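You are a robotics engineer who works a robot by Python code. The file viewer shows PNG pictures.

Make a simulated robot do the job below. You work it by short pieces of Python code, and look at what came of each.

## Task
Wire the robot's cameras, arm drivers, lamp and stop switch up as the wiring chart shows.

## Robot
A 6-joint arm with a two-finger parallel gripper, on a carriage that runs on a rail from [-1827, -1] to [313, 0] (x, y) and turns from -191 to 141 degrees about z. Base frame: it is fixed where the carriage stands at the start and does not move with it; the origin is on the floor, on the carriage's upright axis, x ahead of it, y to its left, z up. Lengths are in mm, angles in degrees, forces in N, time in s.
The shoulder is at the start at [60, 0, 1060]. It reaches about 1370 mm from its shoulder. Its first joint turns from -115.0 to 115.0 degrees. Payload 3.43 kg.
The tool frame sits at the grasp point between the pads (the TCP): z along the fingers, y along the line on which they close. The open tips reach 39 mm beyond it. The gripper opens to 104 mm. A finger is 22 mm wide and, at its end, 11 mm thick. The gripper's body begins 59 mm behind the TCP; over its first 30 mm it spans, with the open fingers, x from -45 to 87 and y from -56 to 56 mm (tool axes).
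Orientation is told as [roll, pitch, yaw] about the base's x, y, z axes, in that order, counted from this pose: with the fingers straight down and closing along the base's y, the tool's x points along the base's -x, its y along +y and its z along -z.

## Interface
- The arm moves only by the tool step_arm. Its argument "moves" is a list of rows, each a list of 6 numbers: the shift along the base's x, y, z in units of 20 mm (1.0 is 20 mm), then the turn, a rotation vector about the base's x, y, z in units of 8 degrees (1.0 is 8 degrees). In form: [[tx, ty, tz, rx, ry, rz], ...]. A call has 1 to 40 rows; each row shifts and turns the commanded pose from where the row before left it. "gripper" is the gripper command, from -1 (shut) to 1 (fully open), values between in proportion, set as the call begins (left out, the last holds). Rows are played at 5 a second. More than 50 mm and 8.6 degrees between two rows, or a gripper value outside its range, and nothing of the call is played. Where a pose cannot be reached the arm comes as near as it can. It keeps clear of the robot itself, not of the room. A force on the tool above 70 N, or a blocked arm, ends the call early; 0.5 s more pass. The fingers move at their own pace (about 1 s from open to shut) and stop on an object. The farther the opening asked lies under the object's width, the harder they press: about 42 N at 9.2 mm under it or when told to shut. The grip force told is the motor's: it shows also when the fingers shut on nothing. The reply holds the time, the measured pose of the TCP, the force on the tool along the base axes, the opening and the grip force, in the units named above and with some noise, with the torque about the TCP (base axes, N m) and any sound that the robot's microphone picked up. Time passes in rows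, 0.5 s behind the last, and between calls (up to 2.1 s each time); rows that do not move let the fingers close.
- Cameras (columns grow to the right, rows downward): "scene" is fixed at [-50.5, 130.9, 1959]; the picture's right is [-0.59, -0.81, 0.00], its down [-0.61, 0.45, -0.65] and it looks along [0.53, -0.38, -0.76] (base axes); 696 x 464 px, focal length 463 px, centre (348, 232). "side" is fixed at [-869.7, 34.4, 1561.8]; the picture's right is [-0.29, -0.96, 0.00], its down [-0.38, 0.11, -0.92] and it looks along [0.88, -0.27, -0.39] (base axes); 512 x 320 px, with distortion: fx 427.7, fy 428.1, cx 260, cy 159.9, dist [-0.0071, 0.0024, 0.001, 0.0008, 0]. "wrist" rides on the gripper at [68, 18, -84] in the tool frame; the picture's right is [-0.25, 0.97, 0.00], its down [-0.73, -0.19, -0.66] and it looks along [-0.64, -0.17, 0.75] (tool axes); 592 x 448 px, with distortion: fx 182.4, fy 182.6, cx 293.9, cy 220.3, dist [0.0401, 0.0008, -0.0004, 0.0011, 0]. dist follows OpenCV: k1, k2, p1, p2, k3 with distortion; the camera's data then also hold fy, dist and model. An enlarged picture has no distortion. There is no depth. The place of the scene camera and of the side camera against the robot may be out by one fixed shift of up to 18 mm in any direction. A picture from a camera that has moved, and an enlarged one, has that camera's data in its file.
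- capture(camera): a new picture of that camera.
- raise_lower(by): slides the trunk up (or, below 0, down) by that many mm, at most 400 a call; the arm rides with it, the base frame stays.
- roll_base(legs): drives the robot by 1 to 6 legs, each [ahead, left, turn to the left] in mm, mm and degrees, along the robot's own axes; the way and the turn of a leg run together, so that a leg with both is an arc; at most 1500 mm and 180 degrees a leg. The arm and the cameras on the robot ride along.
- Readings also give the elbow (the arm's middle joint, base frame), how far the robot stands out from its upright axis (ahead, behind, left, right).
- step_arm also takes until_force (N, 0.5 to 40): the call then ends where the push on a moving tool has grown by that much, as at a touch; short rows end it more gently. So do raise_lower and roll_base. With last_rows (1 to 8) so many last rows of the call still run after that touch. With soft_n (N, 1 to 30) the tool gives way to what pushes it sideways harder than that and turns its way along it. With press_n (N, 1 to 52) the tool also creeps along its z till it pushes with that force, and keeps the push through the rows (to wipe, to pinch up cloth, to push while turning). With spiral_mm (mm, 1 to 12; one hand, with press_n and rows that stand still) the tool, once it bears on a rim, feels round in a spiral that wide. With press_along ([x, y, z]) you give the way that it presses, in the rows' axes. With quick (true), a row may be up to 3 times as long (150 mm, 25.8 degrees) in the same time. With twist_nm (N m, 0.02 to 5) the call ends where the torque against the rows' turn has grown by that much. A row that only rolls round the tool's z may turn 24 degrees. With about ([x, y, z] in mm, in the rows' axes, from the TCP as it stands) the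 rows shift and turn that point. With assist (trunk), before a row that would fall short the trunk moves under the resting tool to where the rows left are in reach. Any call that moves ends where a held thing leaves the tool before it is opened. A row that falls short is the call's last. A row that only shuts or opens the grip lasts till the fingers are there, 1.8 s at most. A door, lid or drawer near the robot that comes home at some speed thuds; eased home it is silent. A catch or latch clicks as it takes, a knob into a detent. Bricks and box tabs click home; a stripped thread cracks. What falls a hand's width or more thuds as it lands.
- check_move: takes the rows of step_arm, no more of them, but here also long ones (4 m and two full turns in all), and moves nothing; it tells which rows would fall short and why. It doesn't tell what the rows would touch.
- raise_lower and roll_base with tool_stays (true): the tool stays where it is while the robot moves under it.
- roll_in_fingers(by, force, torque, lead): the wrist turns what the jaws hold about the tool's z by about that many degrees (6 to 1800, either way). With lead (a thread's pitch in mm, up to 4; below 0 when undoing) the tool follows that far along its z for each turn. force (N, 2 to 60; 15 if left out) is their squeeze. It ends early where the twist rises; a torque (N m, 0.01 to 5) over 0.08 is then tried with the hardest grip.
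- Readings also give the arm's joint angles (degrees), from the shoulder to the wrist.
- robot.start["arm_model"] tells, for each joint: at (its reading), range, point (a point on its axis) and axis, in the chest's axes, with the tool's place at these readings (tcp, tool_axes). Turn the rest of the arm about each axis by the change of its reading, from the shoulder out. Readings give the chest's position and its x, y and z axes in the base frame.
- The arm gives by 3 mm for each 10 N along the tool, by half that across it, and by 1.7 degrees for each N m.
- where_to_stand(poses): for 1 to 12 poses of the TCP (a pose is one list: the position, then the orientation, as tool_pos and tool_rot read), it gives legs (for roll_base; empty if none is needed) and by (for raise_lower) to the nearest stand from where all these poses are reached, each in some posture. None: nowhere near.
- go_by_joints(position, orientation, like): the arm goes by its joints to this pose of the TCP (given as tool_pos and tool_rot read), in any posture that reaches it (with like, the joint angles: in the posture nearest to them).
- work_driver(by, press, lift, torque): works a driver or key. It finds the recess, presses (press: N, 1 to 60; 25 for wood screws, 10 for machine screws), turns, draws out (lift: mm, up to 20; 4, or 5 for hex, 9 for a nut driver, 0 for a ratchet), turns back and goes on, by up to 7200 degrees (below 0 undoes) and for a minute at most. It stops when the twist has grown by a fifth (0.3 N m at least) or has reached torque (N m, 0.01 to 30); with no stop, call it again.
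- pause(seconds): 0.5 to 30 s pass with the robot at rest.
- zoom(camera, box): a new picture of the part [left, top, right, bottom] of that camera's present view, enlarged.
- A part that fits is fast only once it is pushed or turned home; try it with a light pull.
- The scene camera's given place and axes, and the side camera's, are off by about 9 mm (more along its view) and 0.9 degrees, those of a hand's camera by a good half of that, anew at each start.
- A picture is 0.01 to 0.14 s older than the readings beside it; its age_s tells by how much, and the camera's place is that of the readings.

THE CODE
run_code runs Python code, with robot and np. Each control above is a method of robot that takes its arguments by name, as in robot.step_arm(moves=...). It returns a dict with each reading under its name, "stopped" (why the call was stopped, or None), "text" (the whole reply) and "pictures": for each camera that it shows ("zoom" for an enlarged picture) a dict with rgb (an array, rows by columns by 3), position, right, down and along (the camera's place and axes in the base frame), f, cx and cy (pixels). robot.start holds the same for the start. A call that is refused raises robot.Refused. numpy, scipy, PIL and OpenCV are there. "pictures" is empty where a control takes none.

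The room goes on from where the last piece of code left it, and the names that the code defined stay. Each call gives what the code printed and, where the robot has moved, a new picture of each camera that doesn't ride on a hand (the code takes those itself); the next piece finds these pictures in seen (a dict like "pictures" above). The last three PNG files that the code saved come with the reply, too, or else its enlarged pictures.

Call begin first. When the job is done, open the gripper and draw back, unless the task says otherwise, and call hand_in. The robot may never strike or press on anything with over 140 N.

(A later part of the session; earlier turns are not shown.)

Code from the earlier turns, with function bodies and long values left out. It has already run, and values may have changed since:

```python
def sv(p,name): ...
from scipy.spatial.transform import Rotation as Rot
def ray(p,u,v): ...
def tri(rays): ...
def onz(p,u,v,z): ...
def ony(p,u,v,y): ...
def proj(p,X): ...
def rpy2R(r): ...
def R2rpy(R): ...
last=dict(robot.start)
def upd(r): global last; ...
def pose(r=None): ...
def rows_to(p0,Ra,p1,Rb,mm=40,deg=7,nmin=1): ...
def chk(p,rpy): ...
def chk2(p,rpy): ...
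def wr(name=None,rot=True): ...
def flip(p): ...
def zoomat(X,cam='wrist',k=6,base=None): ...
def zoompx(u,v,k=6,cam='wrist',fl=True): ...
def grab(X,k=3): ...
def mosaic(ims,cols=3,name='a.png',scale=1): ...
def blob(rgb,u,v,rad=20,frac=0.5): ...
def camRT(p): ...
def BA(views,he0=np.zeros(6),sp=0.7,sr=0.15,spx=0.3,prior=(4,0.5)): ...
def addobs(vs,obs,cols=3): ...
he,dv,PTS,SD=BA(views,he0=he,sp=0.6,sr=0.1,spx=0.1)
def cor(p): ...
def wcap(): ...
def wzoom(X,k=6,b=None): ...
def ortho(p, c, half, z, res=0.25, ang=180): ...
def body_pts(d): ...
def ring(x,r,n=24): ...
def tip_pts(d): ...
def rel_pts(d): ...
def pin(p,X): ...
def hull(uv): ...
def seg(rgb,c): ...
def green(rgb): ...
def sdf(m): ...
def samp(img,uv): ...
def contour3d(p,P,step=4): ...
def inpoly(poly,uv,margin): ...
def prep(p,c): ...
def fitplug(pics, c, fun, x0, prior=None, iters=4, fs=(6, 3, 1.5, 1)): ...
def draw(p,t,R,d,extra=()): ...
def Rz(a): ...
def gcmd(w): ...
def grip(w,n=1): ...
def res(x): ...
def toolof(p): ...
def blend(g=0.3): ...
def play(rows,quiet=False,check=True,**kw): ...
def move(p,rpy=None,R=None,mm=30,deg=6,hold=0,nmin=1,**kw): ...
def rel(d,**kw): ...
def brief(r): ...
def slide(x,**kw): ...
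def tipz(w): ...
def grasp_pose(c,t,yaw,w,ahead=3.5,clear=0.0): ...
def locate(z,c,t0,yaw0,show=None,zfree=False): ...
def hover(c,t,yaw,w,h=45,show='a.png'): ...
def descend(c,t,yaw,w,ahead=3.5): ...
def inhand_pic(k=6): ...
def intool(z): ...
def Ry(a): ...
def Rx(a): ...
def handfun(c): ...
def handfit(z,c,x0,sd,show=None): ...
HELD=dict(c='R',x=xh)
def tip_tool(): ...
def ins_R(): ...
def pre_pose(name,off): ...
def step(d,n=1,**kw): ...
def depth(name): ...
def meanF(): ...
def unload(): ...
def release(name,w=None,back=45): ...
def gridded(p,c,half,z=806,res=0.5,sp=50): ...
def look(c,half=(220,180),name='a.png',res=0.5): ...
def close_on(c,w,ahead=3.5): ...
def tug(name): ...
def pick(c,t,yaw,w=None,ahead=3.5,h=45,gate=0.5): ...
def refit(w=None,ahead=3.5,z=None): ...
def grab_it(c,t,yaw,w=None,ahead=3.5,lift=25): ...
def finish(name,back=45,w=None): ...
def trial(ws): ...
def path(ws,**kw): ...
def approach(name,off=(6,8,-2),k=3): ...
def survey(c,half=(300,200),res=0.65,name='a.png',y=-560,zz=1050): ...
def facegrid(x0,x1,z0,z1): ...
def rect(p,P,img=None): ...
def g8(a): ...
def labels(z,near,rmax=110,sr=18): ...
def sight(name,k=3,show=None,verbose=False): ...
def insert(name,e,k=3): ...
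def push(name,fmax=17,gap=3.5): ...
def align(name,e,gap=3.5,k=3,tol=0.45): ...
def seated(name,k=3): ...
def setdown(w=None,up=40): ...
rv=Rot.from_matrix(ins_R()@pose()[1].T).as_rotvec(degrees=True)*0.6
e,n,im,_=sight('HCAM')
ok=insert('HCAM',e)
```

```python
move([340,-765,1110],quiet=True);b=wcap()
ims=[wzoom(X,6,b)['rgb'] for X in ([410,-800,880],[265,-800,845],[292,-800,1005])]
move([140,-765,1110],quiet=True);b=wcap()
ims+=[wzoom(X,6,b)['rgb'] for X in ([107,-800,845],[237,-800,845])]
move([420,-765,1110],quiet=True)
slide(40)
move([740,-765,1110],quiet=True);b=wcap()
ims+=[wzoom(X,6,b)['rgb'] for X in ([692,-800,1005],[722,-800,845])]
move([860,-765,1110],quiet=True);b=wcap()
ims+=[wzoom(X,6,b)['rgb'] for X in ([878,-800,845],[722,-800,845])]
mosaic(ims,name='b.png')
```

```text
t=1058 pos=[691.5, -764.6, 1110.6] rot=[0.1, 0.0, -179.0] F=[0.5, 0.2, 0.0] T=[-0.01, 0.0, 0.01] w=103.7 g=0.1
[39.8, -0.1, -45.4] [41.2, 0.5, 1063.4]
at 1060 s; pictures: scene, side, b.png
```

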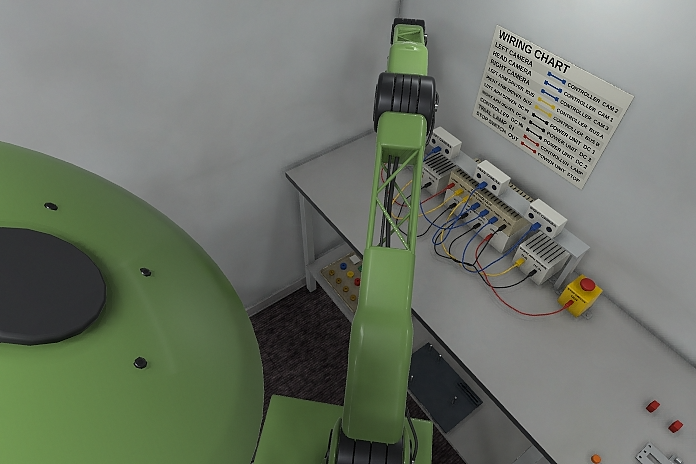

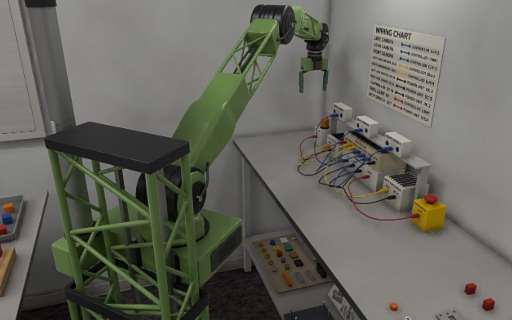

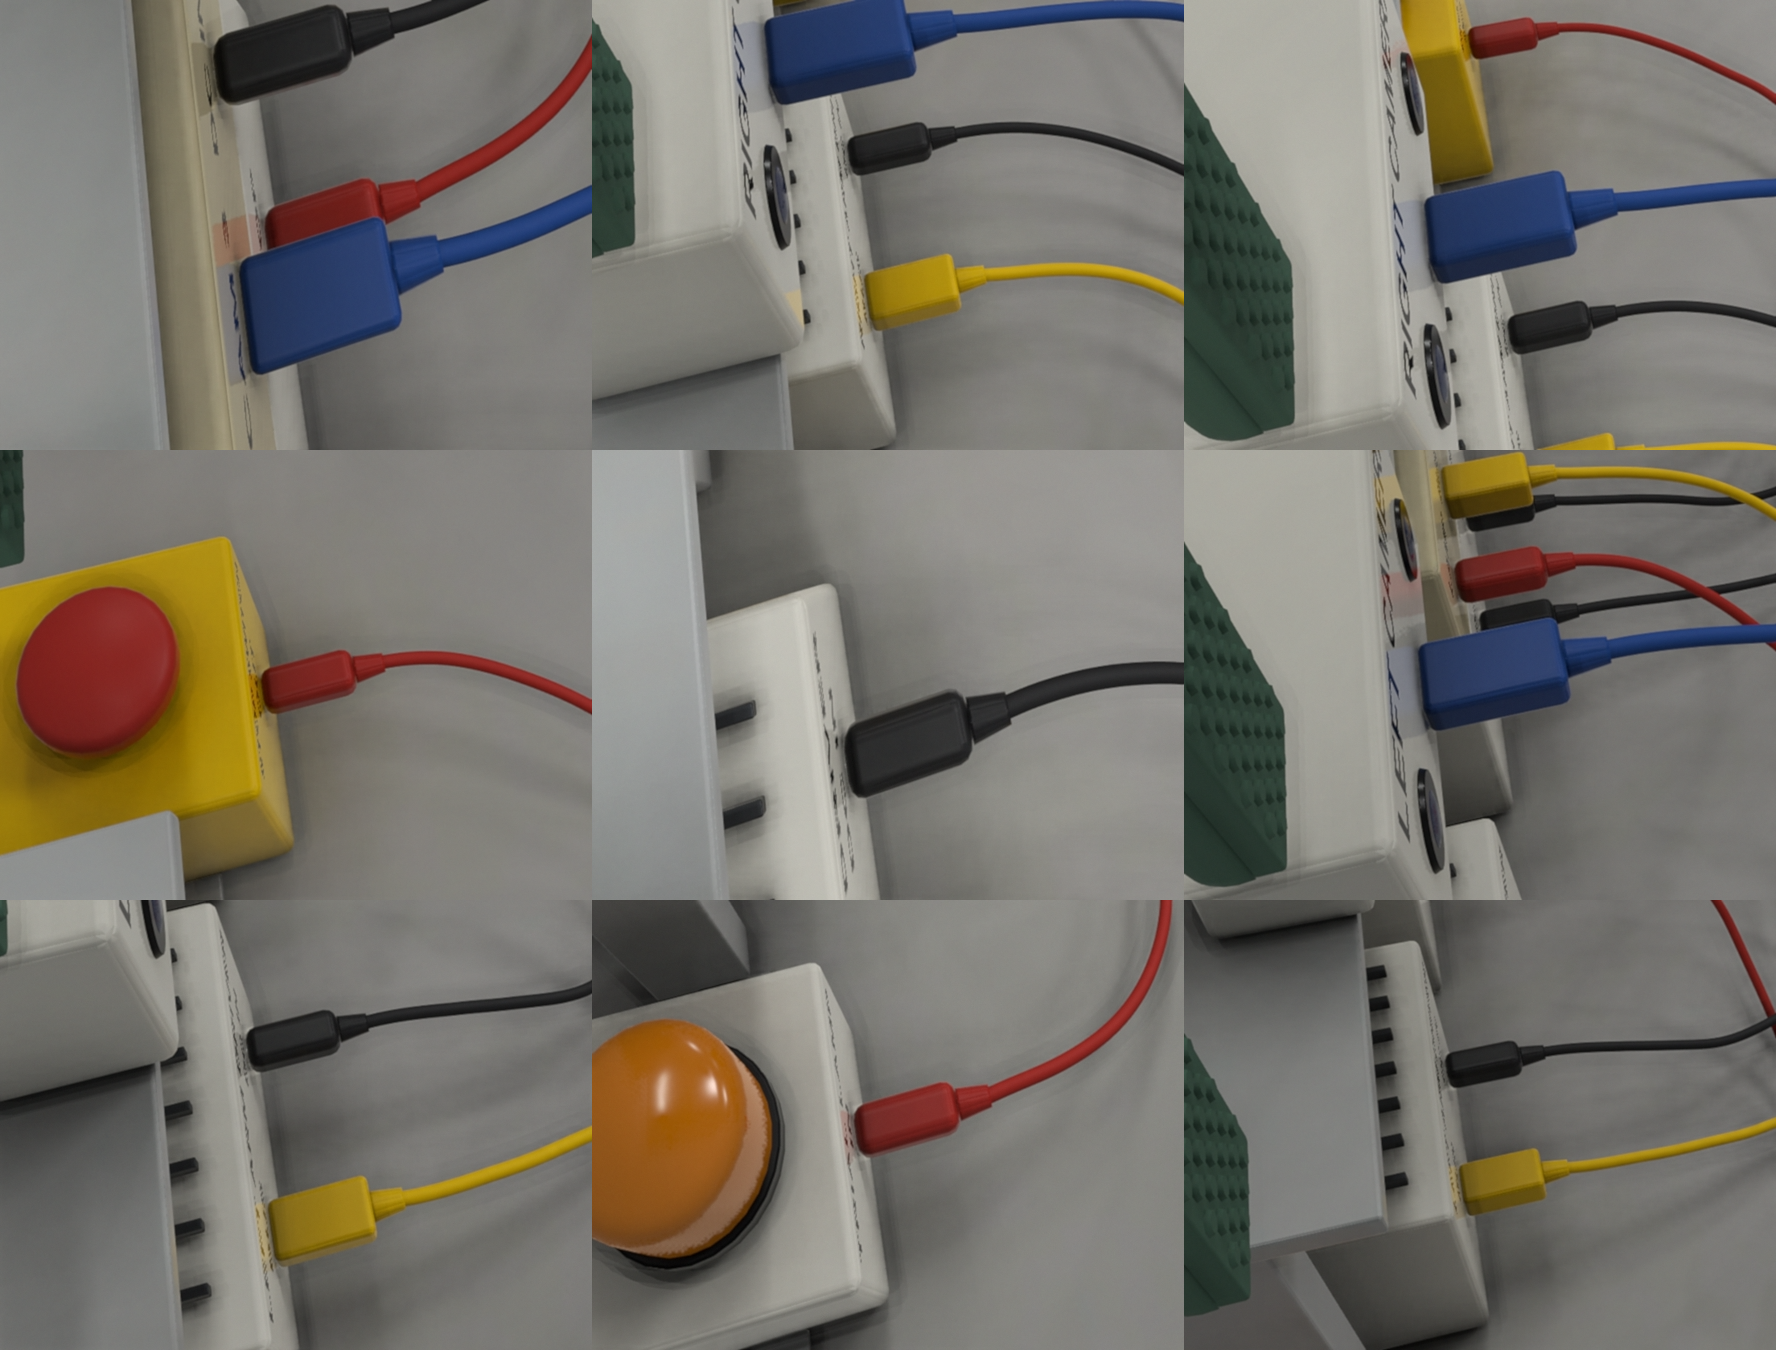

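```python
r=robot.capture(camera='scene')
print(r['text'])
sv(r['pictures']['scene'],'ov_scene')
r=robot.capture(camera='side')
sv(r['pictures']['side'],'ov_side')
r=robot.capture(camera='wrist')
sv(r['pictures']['wrist'],'ov_wrist')
print(PTS)
```

```text
taken
Traceback (most recent call last):
  File "code113", line 3, in <module>
    sv(r['pictures']['scene'],'ov_scene')
    ~~^^^^^^^^^^^^^^^^^^^^^^^^^^^^^^^^^^^
  File "code1", line 10, in sv
    Image.fromarray(np.asarray(p['rgb'] if isinstance(p,dict) else p).astype(np.uint8)).save(name)
    ~~~~~~~~~~~~~~~~~~~~~~~~~~~~~~~~~~~~~~~~~~~~~~~~~~~~~~~~~~~~~~~~~~~~~~~~~~~~~~~~~~~~~~~~^^^^^^
ValueError: unknown file extension:
at 1060 s; pictures: none, as the robot has not moved
```

```python
r=robot.capture(camera='scene')
sv(r['pictures']['scene'],'ov_scene.png')
r=robot.capture(camera='side')
sv(r['pictures']['side'],'ov_side.png')
r=robot.capture(camera='wrist')
sv(r['pictures']['wrist'],'ov_wrist.png')
print(PTS)
import inspect
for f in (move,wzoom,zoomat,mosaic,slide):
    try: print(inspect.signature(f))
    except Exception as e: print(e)
```

```text
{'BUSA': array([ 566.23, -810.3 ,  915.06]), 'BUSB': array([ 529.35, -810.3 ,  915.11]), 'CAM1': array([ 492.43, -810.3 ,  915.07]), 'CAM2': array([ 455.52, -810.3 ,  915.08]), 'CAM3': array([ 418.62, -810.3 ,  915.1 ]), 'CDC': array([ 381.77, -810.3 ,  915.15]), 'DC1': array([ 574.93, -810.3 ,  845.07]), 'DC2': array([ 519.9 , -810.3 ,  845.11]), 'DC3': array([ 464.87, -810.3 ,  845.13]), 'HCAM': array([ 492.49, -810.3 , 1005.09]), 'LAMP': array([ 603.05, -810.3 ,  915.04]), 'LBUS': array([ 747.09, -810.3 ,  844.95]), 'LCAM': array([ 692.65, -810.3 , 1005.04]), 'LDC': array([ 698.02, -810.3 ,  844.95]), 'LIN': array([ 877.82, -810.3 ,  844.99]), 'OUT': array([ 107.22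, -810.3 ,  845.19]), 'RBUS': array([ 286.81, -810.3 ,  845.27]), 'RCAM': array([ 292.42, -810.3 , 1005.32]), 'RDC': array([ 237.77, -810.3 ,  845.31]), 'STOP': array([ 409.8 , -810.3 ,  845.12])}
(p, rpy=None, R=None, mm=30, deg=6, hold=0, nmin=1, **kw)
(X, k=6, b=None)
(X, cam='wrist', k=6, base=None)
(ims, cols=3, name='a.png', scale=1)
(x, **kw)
at 1060 s; pictures: ov_scene.png, ov_side.png, ov_wrist.png
```

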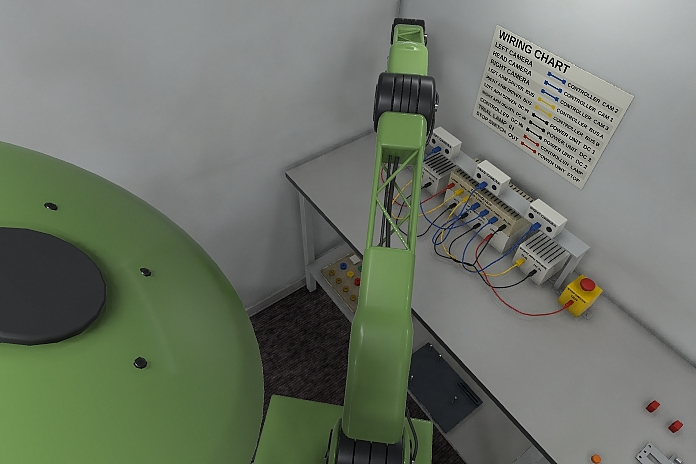

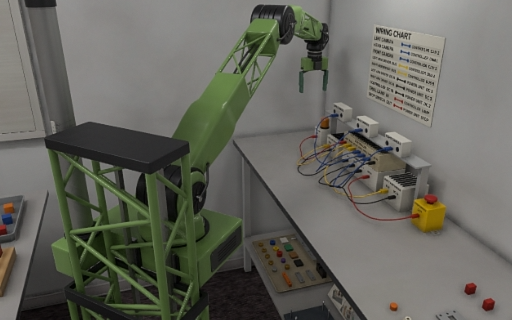

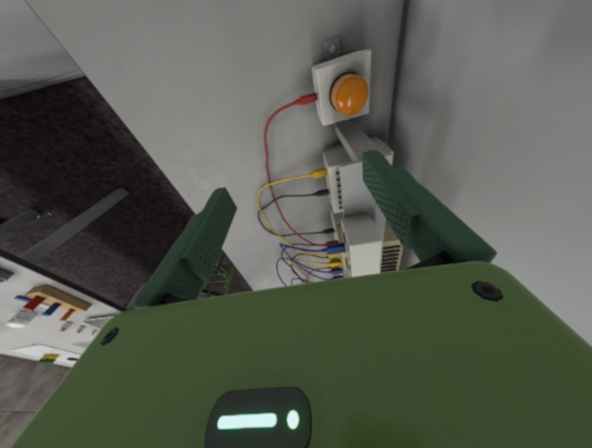

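```python
r=move([800,-600,1150],[0,0,-150],gripper=1)
r=move([760,-500,1150],[0,0,-120],gripper=1)
print(r['text'] if isinstance(r,dict) else r)
z=robot.zoom(camera='scene',box=[465,15,645,195])
sv(z['pictures']['zoom'],'z_chart.png')
z=robot.zoom(camera='scene',box=[400,120,620,330])
sv(z['pictures']['zoom'],'z_panel.png')
z=robot.zoom(camera='side',box=[290,95,450,240])
sv(z['pictures']['zoom'],'z_panel2.png')
```

```text
t=1062 pos=[799.1, -599.8, 1148.9] rot=[0.2, 0.1, -150.0] F=[-0.6, 0.3, -0.8] T=[0.02, -0.01, -0.01] w=103.7 g=0.2
t=1064 pos=[761.1, -499.9, 1151.0] rot=[0.0, -0.1, -119.8] F=[-0.7, -1.3, 0.2] T=[0.02, -0.02, 0.0] w=103.7 g=0.1
time: 1063.8
tool_pos: [761.1, -499.9, 1151.0]
tool_rot: [0.0, -0.1, -119.8]
ft_force: [-0.7, -1.3, 0.2]
torque: [0.02, -0.02, 0.0]
grip_width: 103.7
grasp_force: 0.1
joint angles: [-11.2, 33.9, 0.0, 93.7, -0.2, 52.5, 85.9]
elbow: [435.7, -277.6, 1608.6]
joints allow a turn about the tool's z of: [80.0, -250.0]
trunk travel left (down, up): [-678.0, 312.0]
robot x, y, heading: [38.2, 2.1, -44.8]
stands out: [927.0, 1573.0, 450.0, 1586.0]
chest position: [42.1, -0.5, 1062.5]
chest axes: [[0.7041, -0.7101, -0.0003], [0.7101, 0.7041, 0.0], [0.0002, -0.0002, 1.0]]
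at 1064 s; pictures: scene, side, z_chart.png, z_panel.png, z_panel2.png
```

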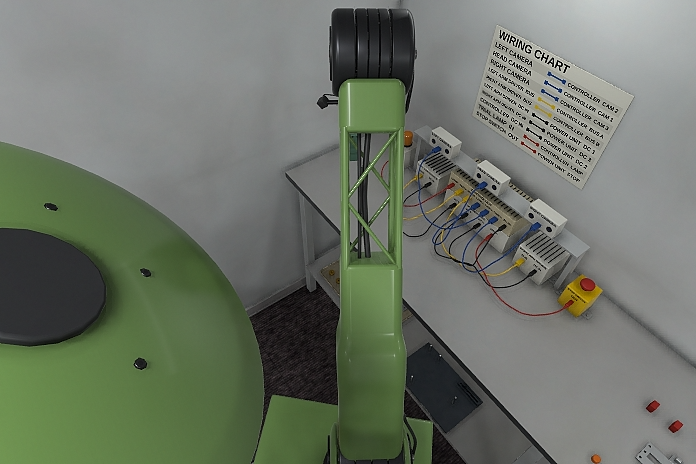

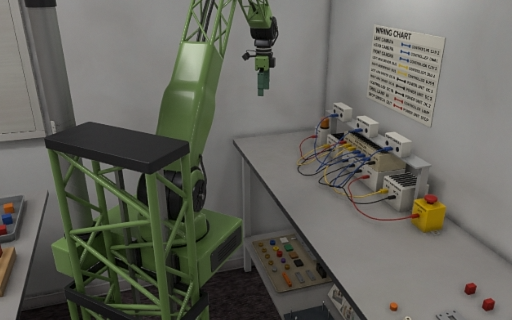

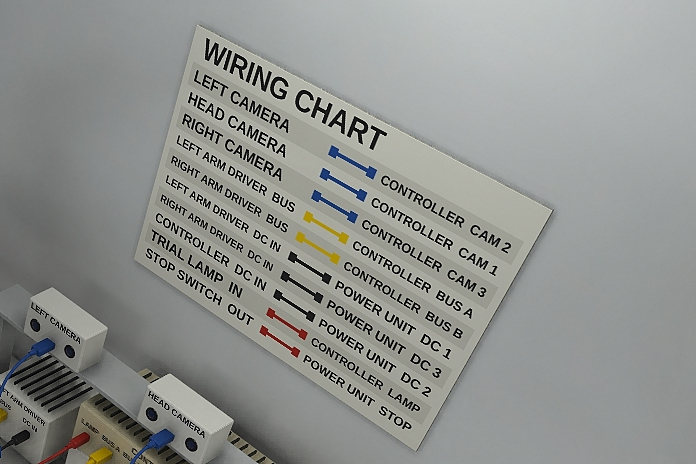

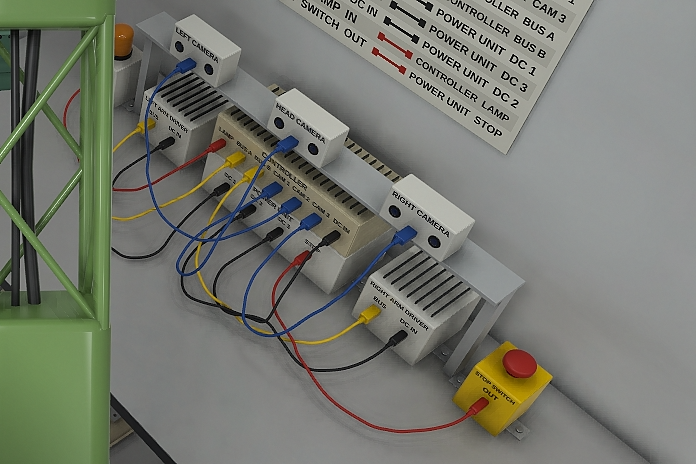

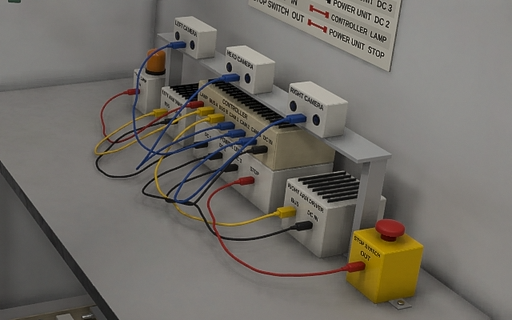

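```python
z=robot.zoom(camera='scene',box=[440,205,540,295])
sv(z['pictures']['zoom'],'z_a.png')
z=robot.zoom(camera='side',box=[325,135,400,180+15])
sv(z['pictures']['zoom'],'z_b.png')
z=robot.zoom(camera='scene',box=[445,232,505,282])
sv(z['pictures']['zoom'],'z_c.png')
```

```text
at 1064 s; pictures: z_a.png, z_b.png, z_c.png
```

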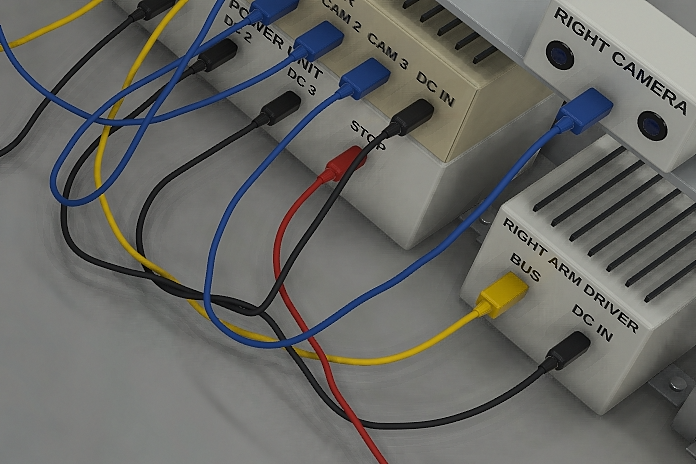

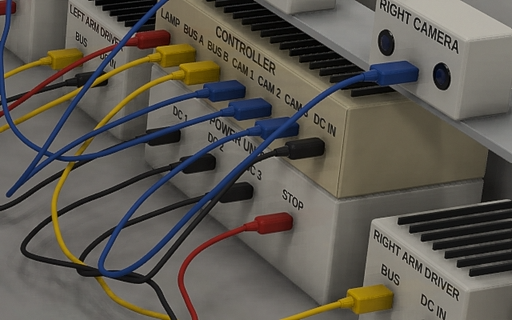

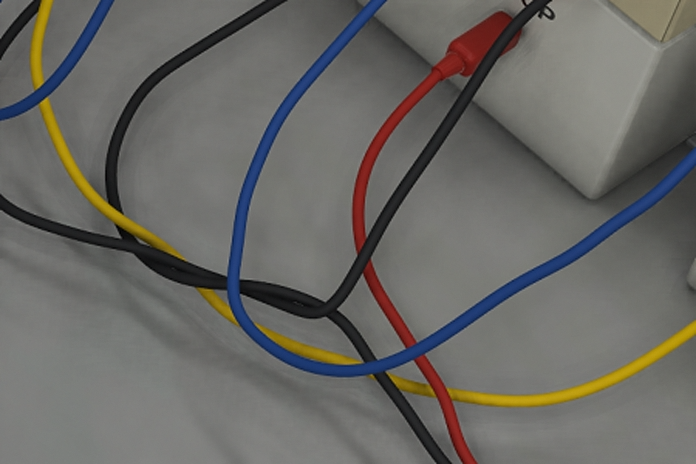

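```python
p=z['pictures']['zoom']
def ray_(p,u,v):
    d=np.array(p['along'])+np.array(p['right'])*(u-p['cx'])/p['f']+np.array(p['down'])*(v-p['cy'])/p['f']
    return np.array(p['position']),d
o,d=ray_(p,235,285)
for zz in (805,815,825):
    print(o+d*(zz-o[2])/d[2])
Xc=o+d*(815-o[2])/d[2]
z2=robot.zoom(camera='side',box=[325,168,365,193])
sv(z2['pictures']['zoom'],'z_b.png')
w=robot.capture(camera='wrist')
sv(w['pictures']['wrist'],'w.png')
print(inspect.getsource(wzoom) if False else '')
```

```text
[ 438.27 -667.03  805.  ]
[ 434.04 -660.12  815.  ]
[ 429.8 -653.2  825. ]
at 1064 s; pictures: z_b.png, w.png
```

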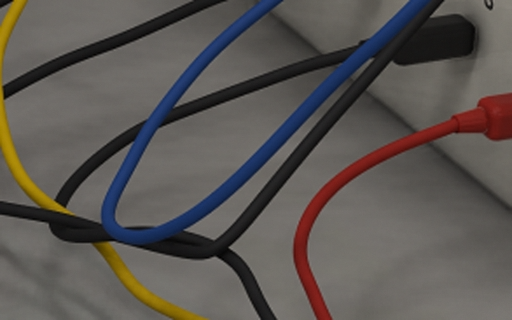

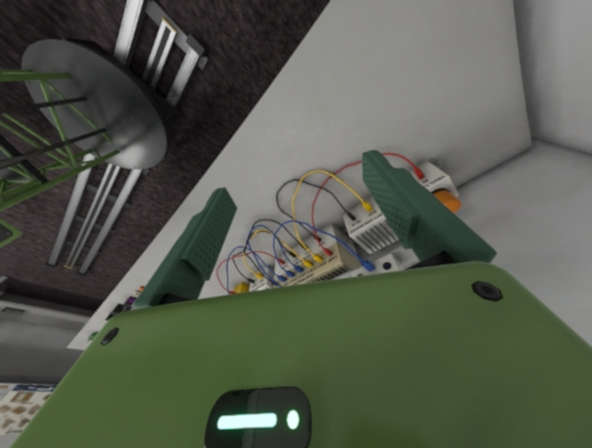

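```python
r=move([560,-520,1060],[0,0,-120])
r=move([500,-545,950],[0,0,-115])
w=robot.capture(camera='wrist'); p=w['pictures']['wrist']
sv(p,'w.png')
v=Xc-np.array(p['position'])
u0=p['cx']+p['f']*(v@np.array(p['right']))/(v@np.array(p['along'])); v0=p['cy']+p['f']*(v@np.array(p['down']))/(v@np.array(p['along']))
print(u0,v0)
z3=robot.zoom(camera='wrist',box=[int(u0-49),int(v0-37),int(u0+49),int(v0+37)])
sv(z3['pictures']['zoom'],'z_w.png')
```

```text
t=1066 pos=[560.6, -520.5, 1061.3] rot=[-0.2, -0.2, -119.9] F=[-0.3, 0.1, 0.5] T=[0.0, 0.05, -0.02] w=103.7 g=0.0
t=1067 pos=[501.5, -544.4, 949.8] rot=[-0.1, 0.2, -115.1] F=[-0.3, 0.7, 0.2] T=[0.01, 0.03, 0.0] w=103.7 g=0.1
307.60114161184464 225.2550702315482
at 1067 s; pictures: scene, side, w.png, z_w.png
```

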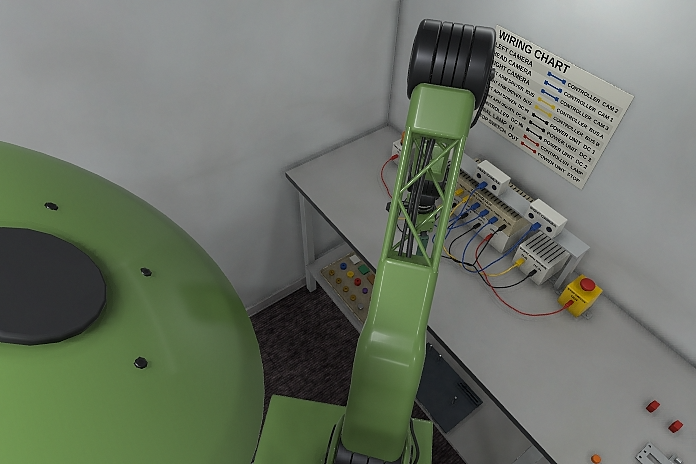

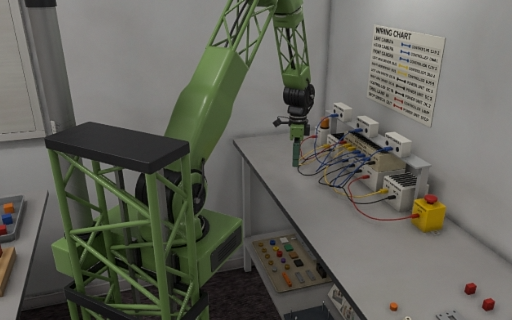

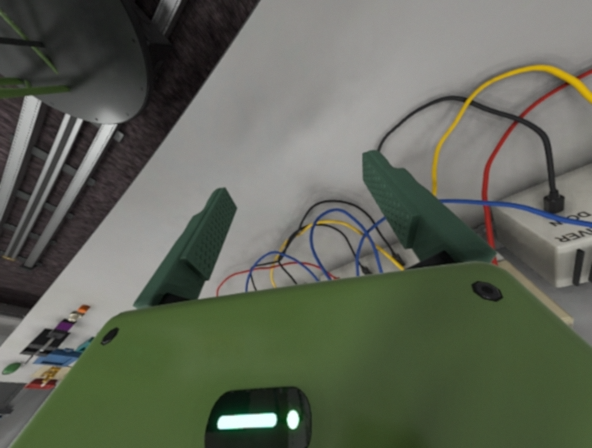

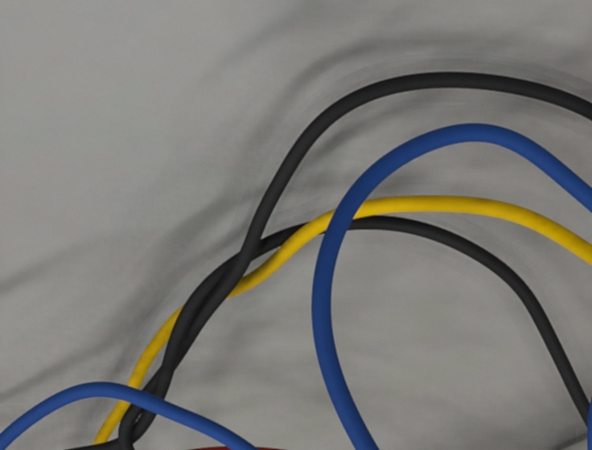

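```python
r=move([440,-570,930],[0,0,-85])
w=robot.capture(camera='wrist'); p=w['pictures']['wrist']
sv(p,'w.png')
Xc2=np.array([430,-655,818.])
v=Xc2-np.array(p['position'])
u0=p['cx']+p['f']*(v@np.array(p['right']))/(v@np.array(p['along'])); v0=p['cy']+p['f']*(v@np.array(p['down']))/(v@np.array(p['along']))
print(u0,v0)
z3=robot.zoom(camera='wrist',box=[int(u0-49),int(v0-37),int(u0+49),int(v0+37)])
im=z3['pictures']['zoom']['rgb'].astype(float)
sv(np.clip(255*(im/255)**0.55,0,255),'z_w.png')
```

```text
t=1069 pos=[439.2, -569.4, 929.9] rot=[0.1, 0.2, -84.9] F=[-0.2, -0.2, -0.3] T=[0.04, 0.03, -0.01] w=103.7 g=0.0
297.2507733842808 212.37950596593214
at 1069 s; pictures: scene, side, w.png, z_w.png
```

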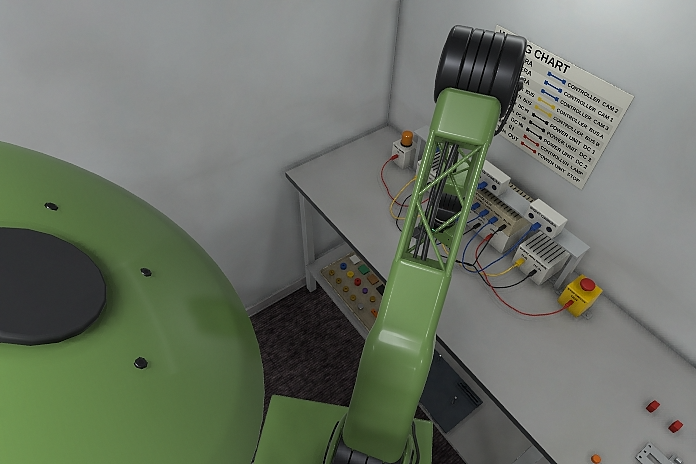

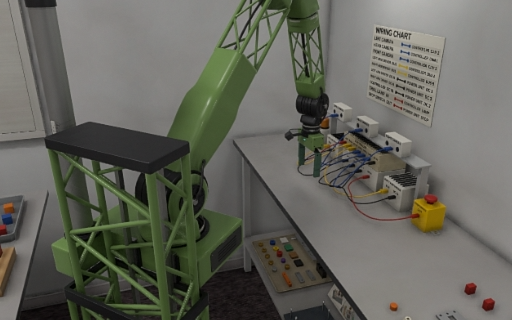

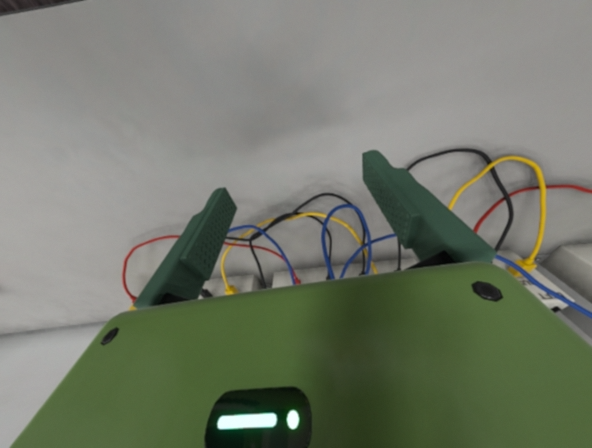

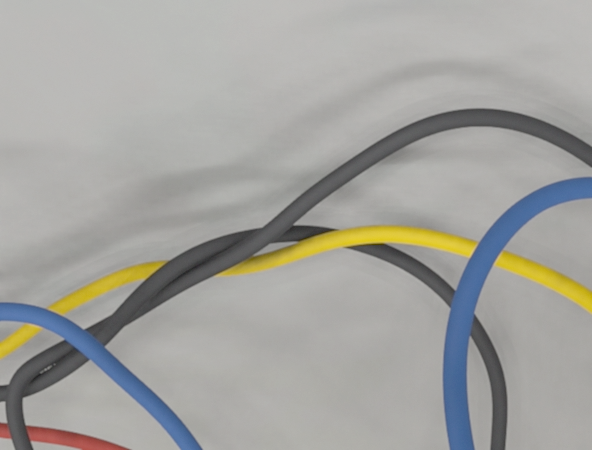

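```python
r=move([480,-520,1050],[0,0,-95],gripper=1)
r=move([720,-400,1180],[0,0,-100],gripper=1)
r=robot.pause(seconds=2)
print(r['text'])
z=robot.zoom(camera='side',box=[290,95,450,240])
sv(z['pictures']['zoom'],'z_panel2.png')
z=robot.zoom(camera='scene',box=[375,115,615,330])
sv(z['pictures']['zoom'],'z_panel.png')
```

```text
t=1072 pos=[479.6, -520.6, 1048.9] rot=[0.2, 0.1, -95.1] F=[-0.2, -0.2, 0.0] T=[-0.01, -0.01, 0.02] w=103.7 g=0.1
t=1074 pos=[719.5, -399.7, 1178.8] rot=[0.0, -0.3, -99.9] F=[-1.0, 0.6, -0.3] T=[-0.03, 0.0, -0.02] w=103.7 g=0.1
time: 1075.9
tool_pos: [718.6, -400.1, 1178.6]
tool_rot: [0.1, -0.2, -99.8]
ft_force: [0.1, -0.2, -0.4]
mean force: [-0.01, 0.11, -0.02]
torque: [-0.02, 0.01, -0.01]
grip_width: 103.7
grasp_force: 0.0
joint angles: [-15.8, 26.5, 0.0, 104.3, -0.2, 49.0, 70.6]
elbow: [390.1, -216.2, 1658.1]
trunk travel left (down, up): [-678.0, 312.0]
robot x, y, heading: [38.2, 2.1, -44.8]
stands out: [829.0, 1573.0, 450.0, 1586.0]
chest position: [41.9, -0.3, 1062.5]
chest axes: [[0.7042, -0.71, 0.0], [0.71, 0.7042, 0.0], [0.0, 0.0, 1.0]]
at 1076 s; pictures: scene, side, z_panel2.png, z_panel.png
```

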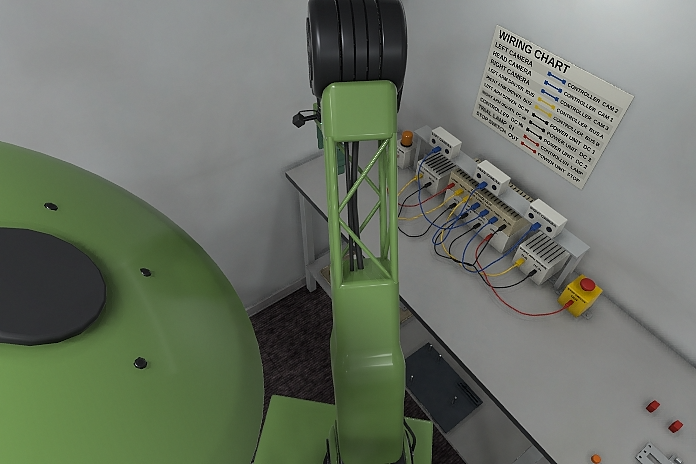

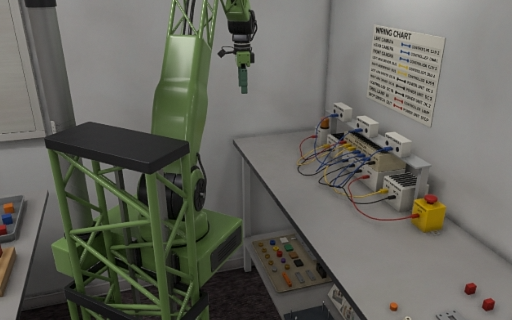

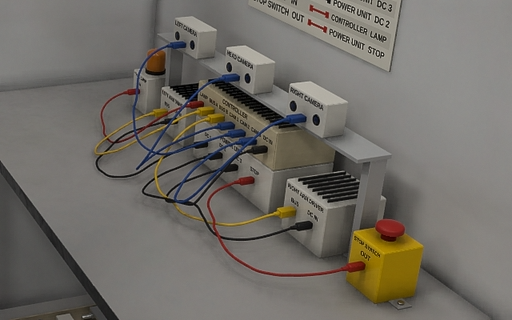

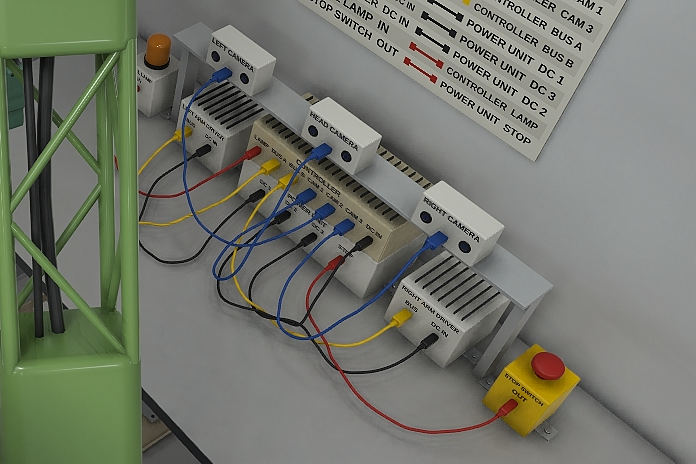

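Request:
hand_in()

```text
Handed in.
```

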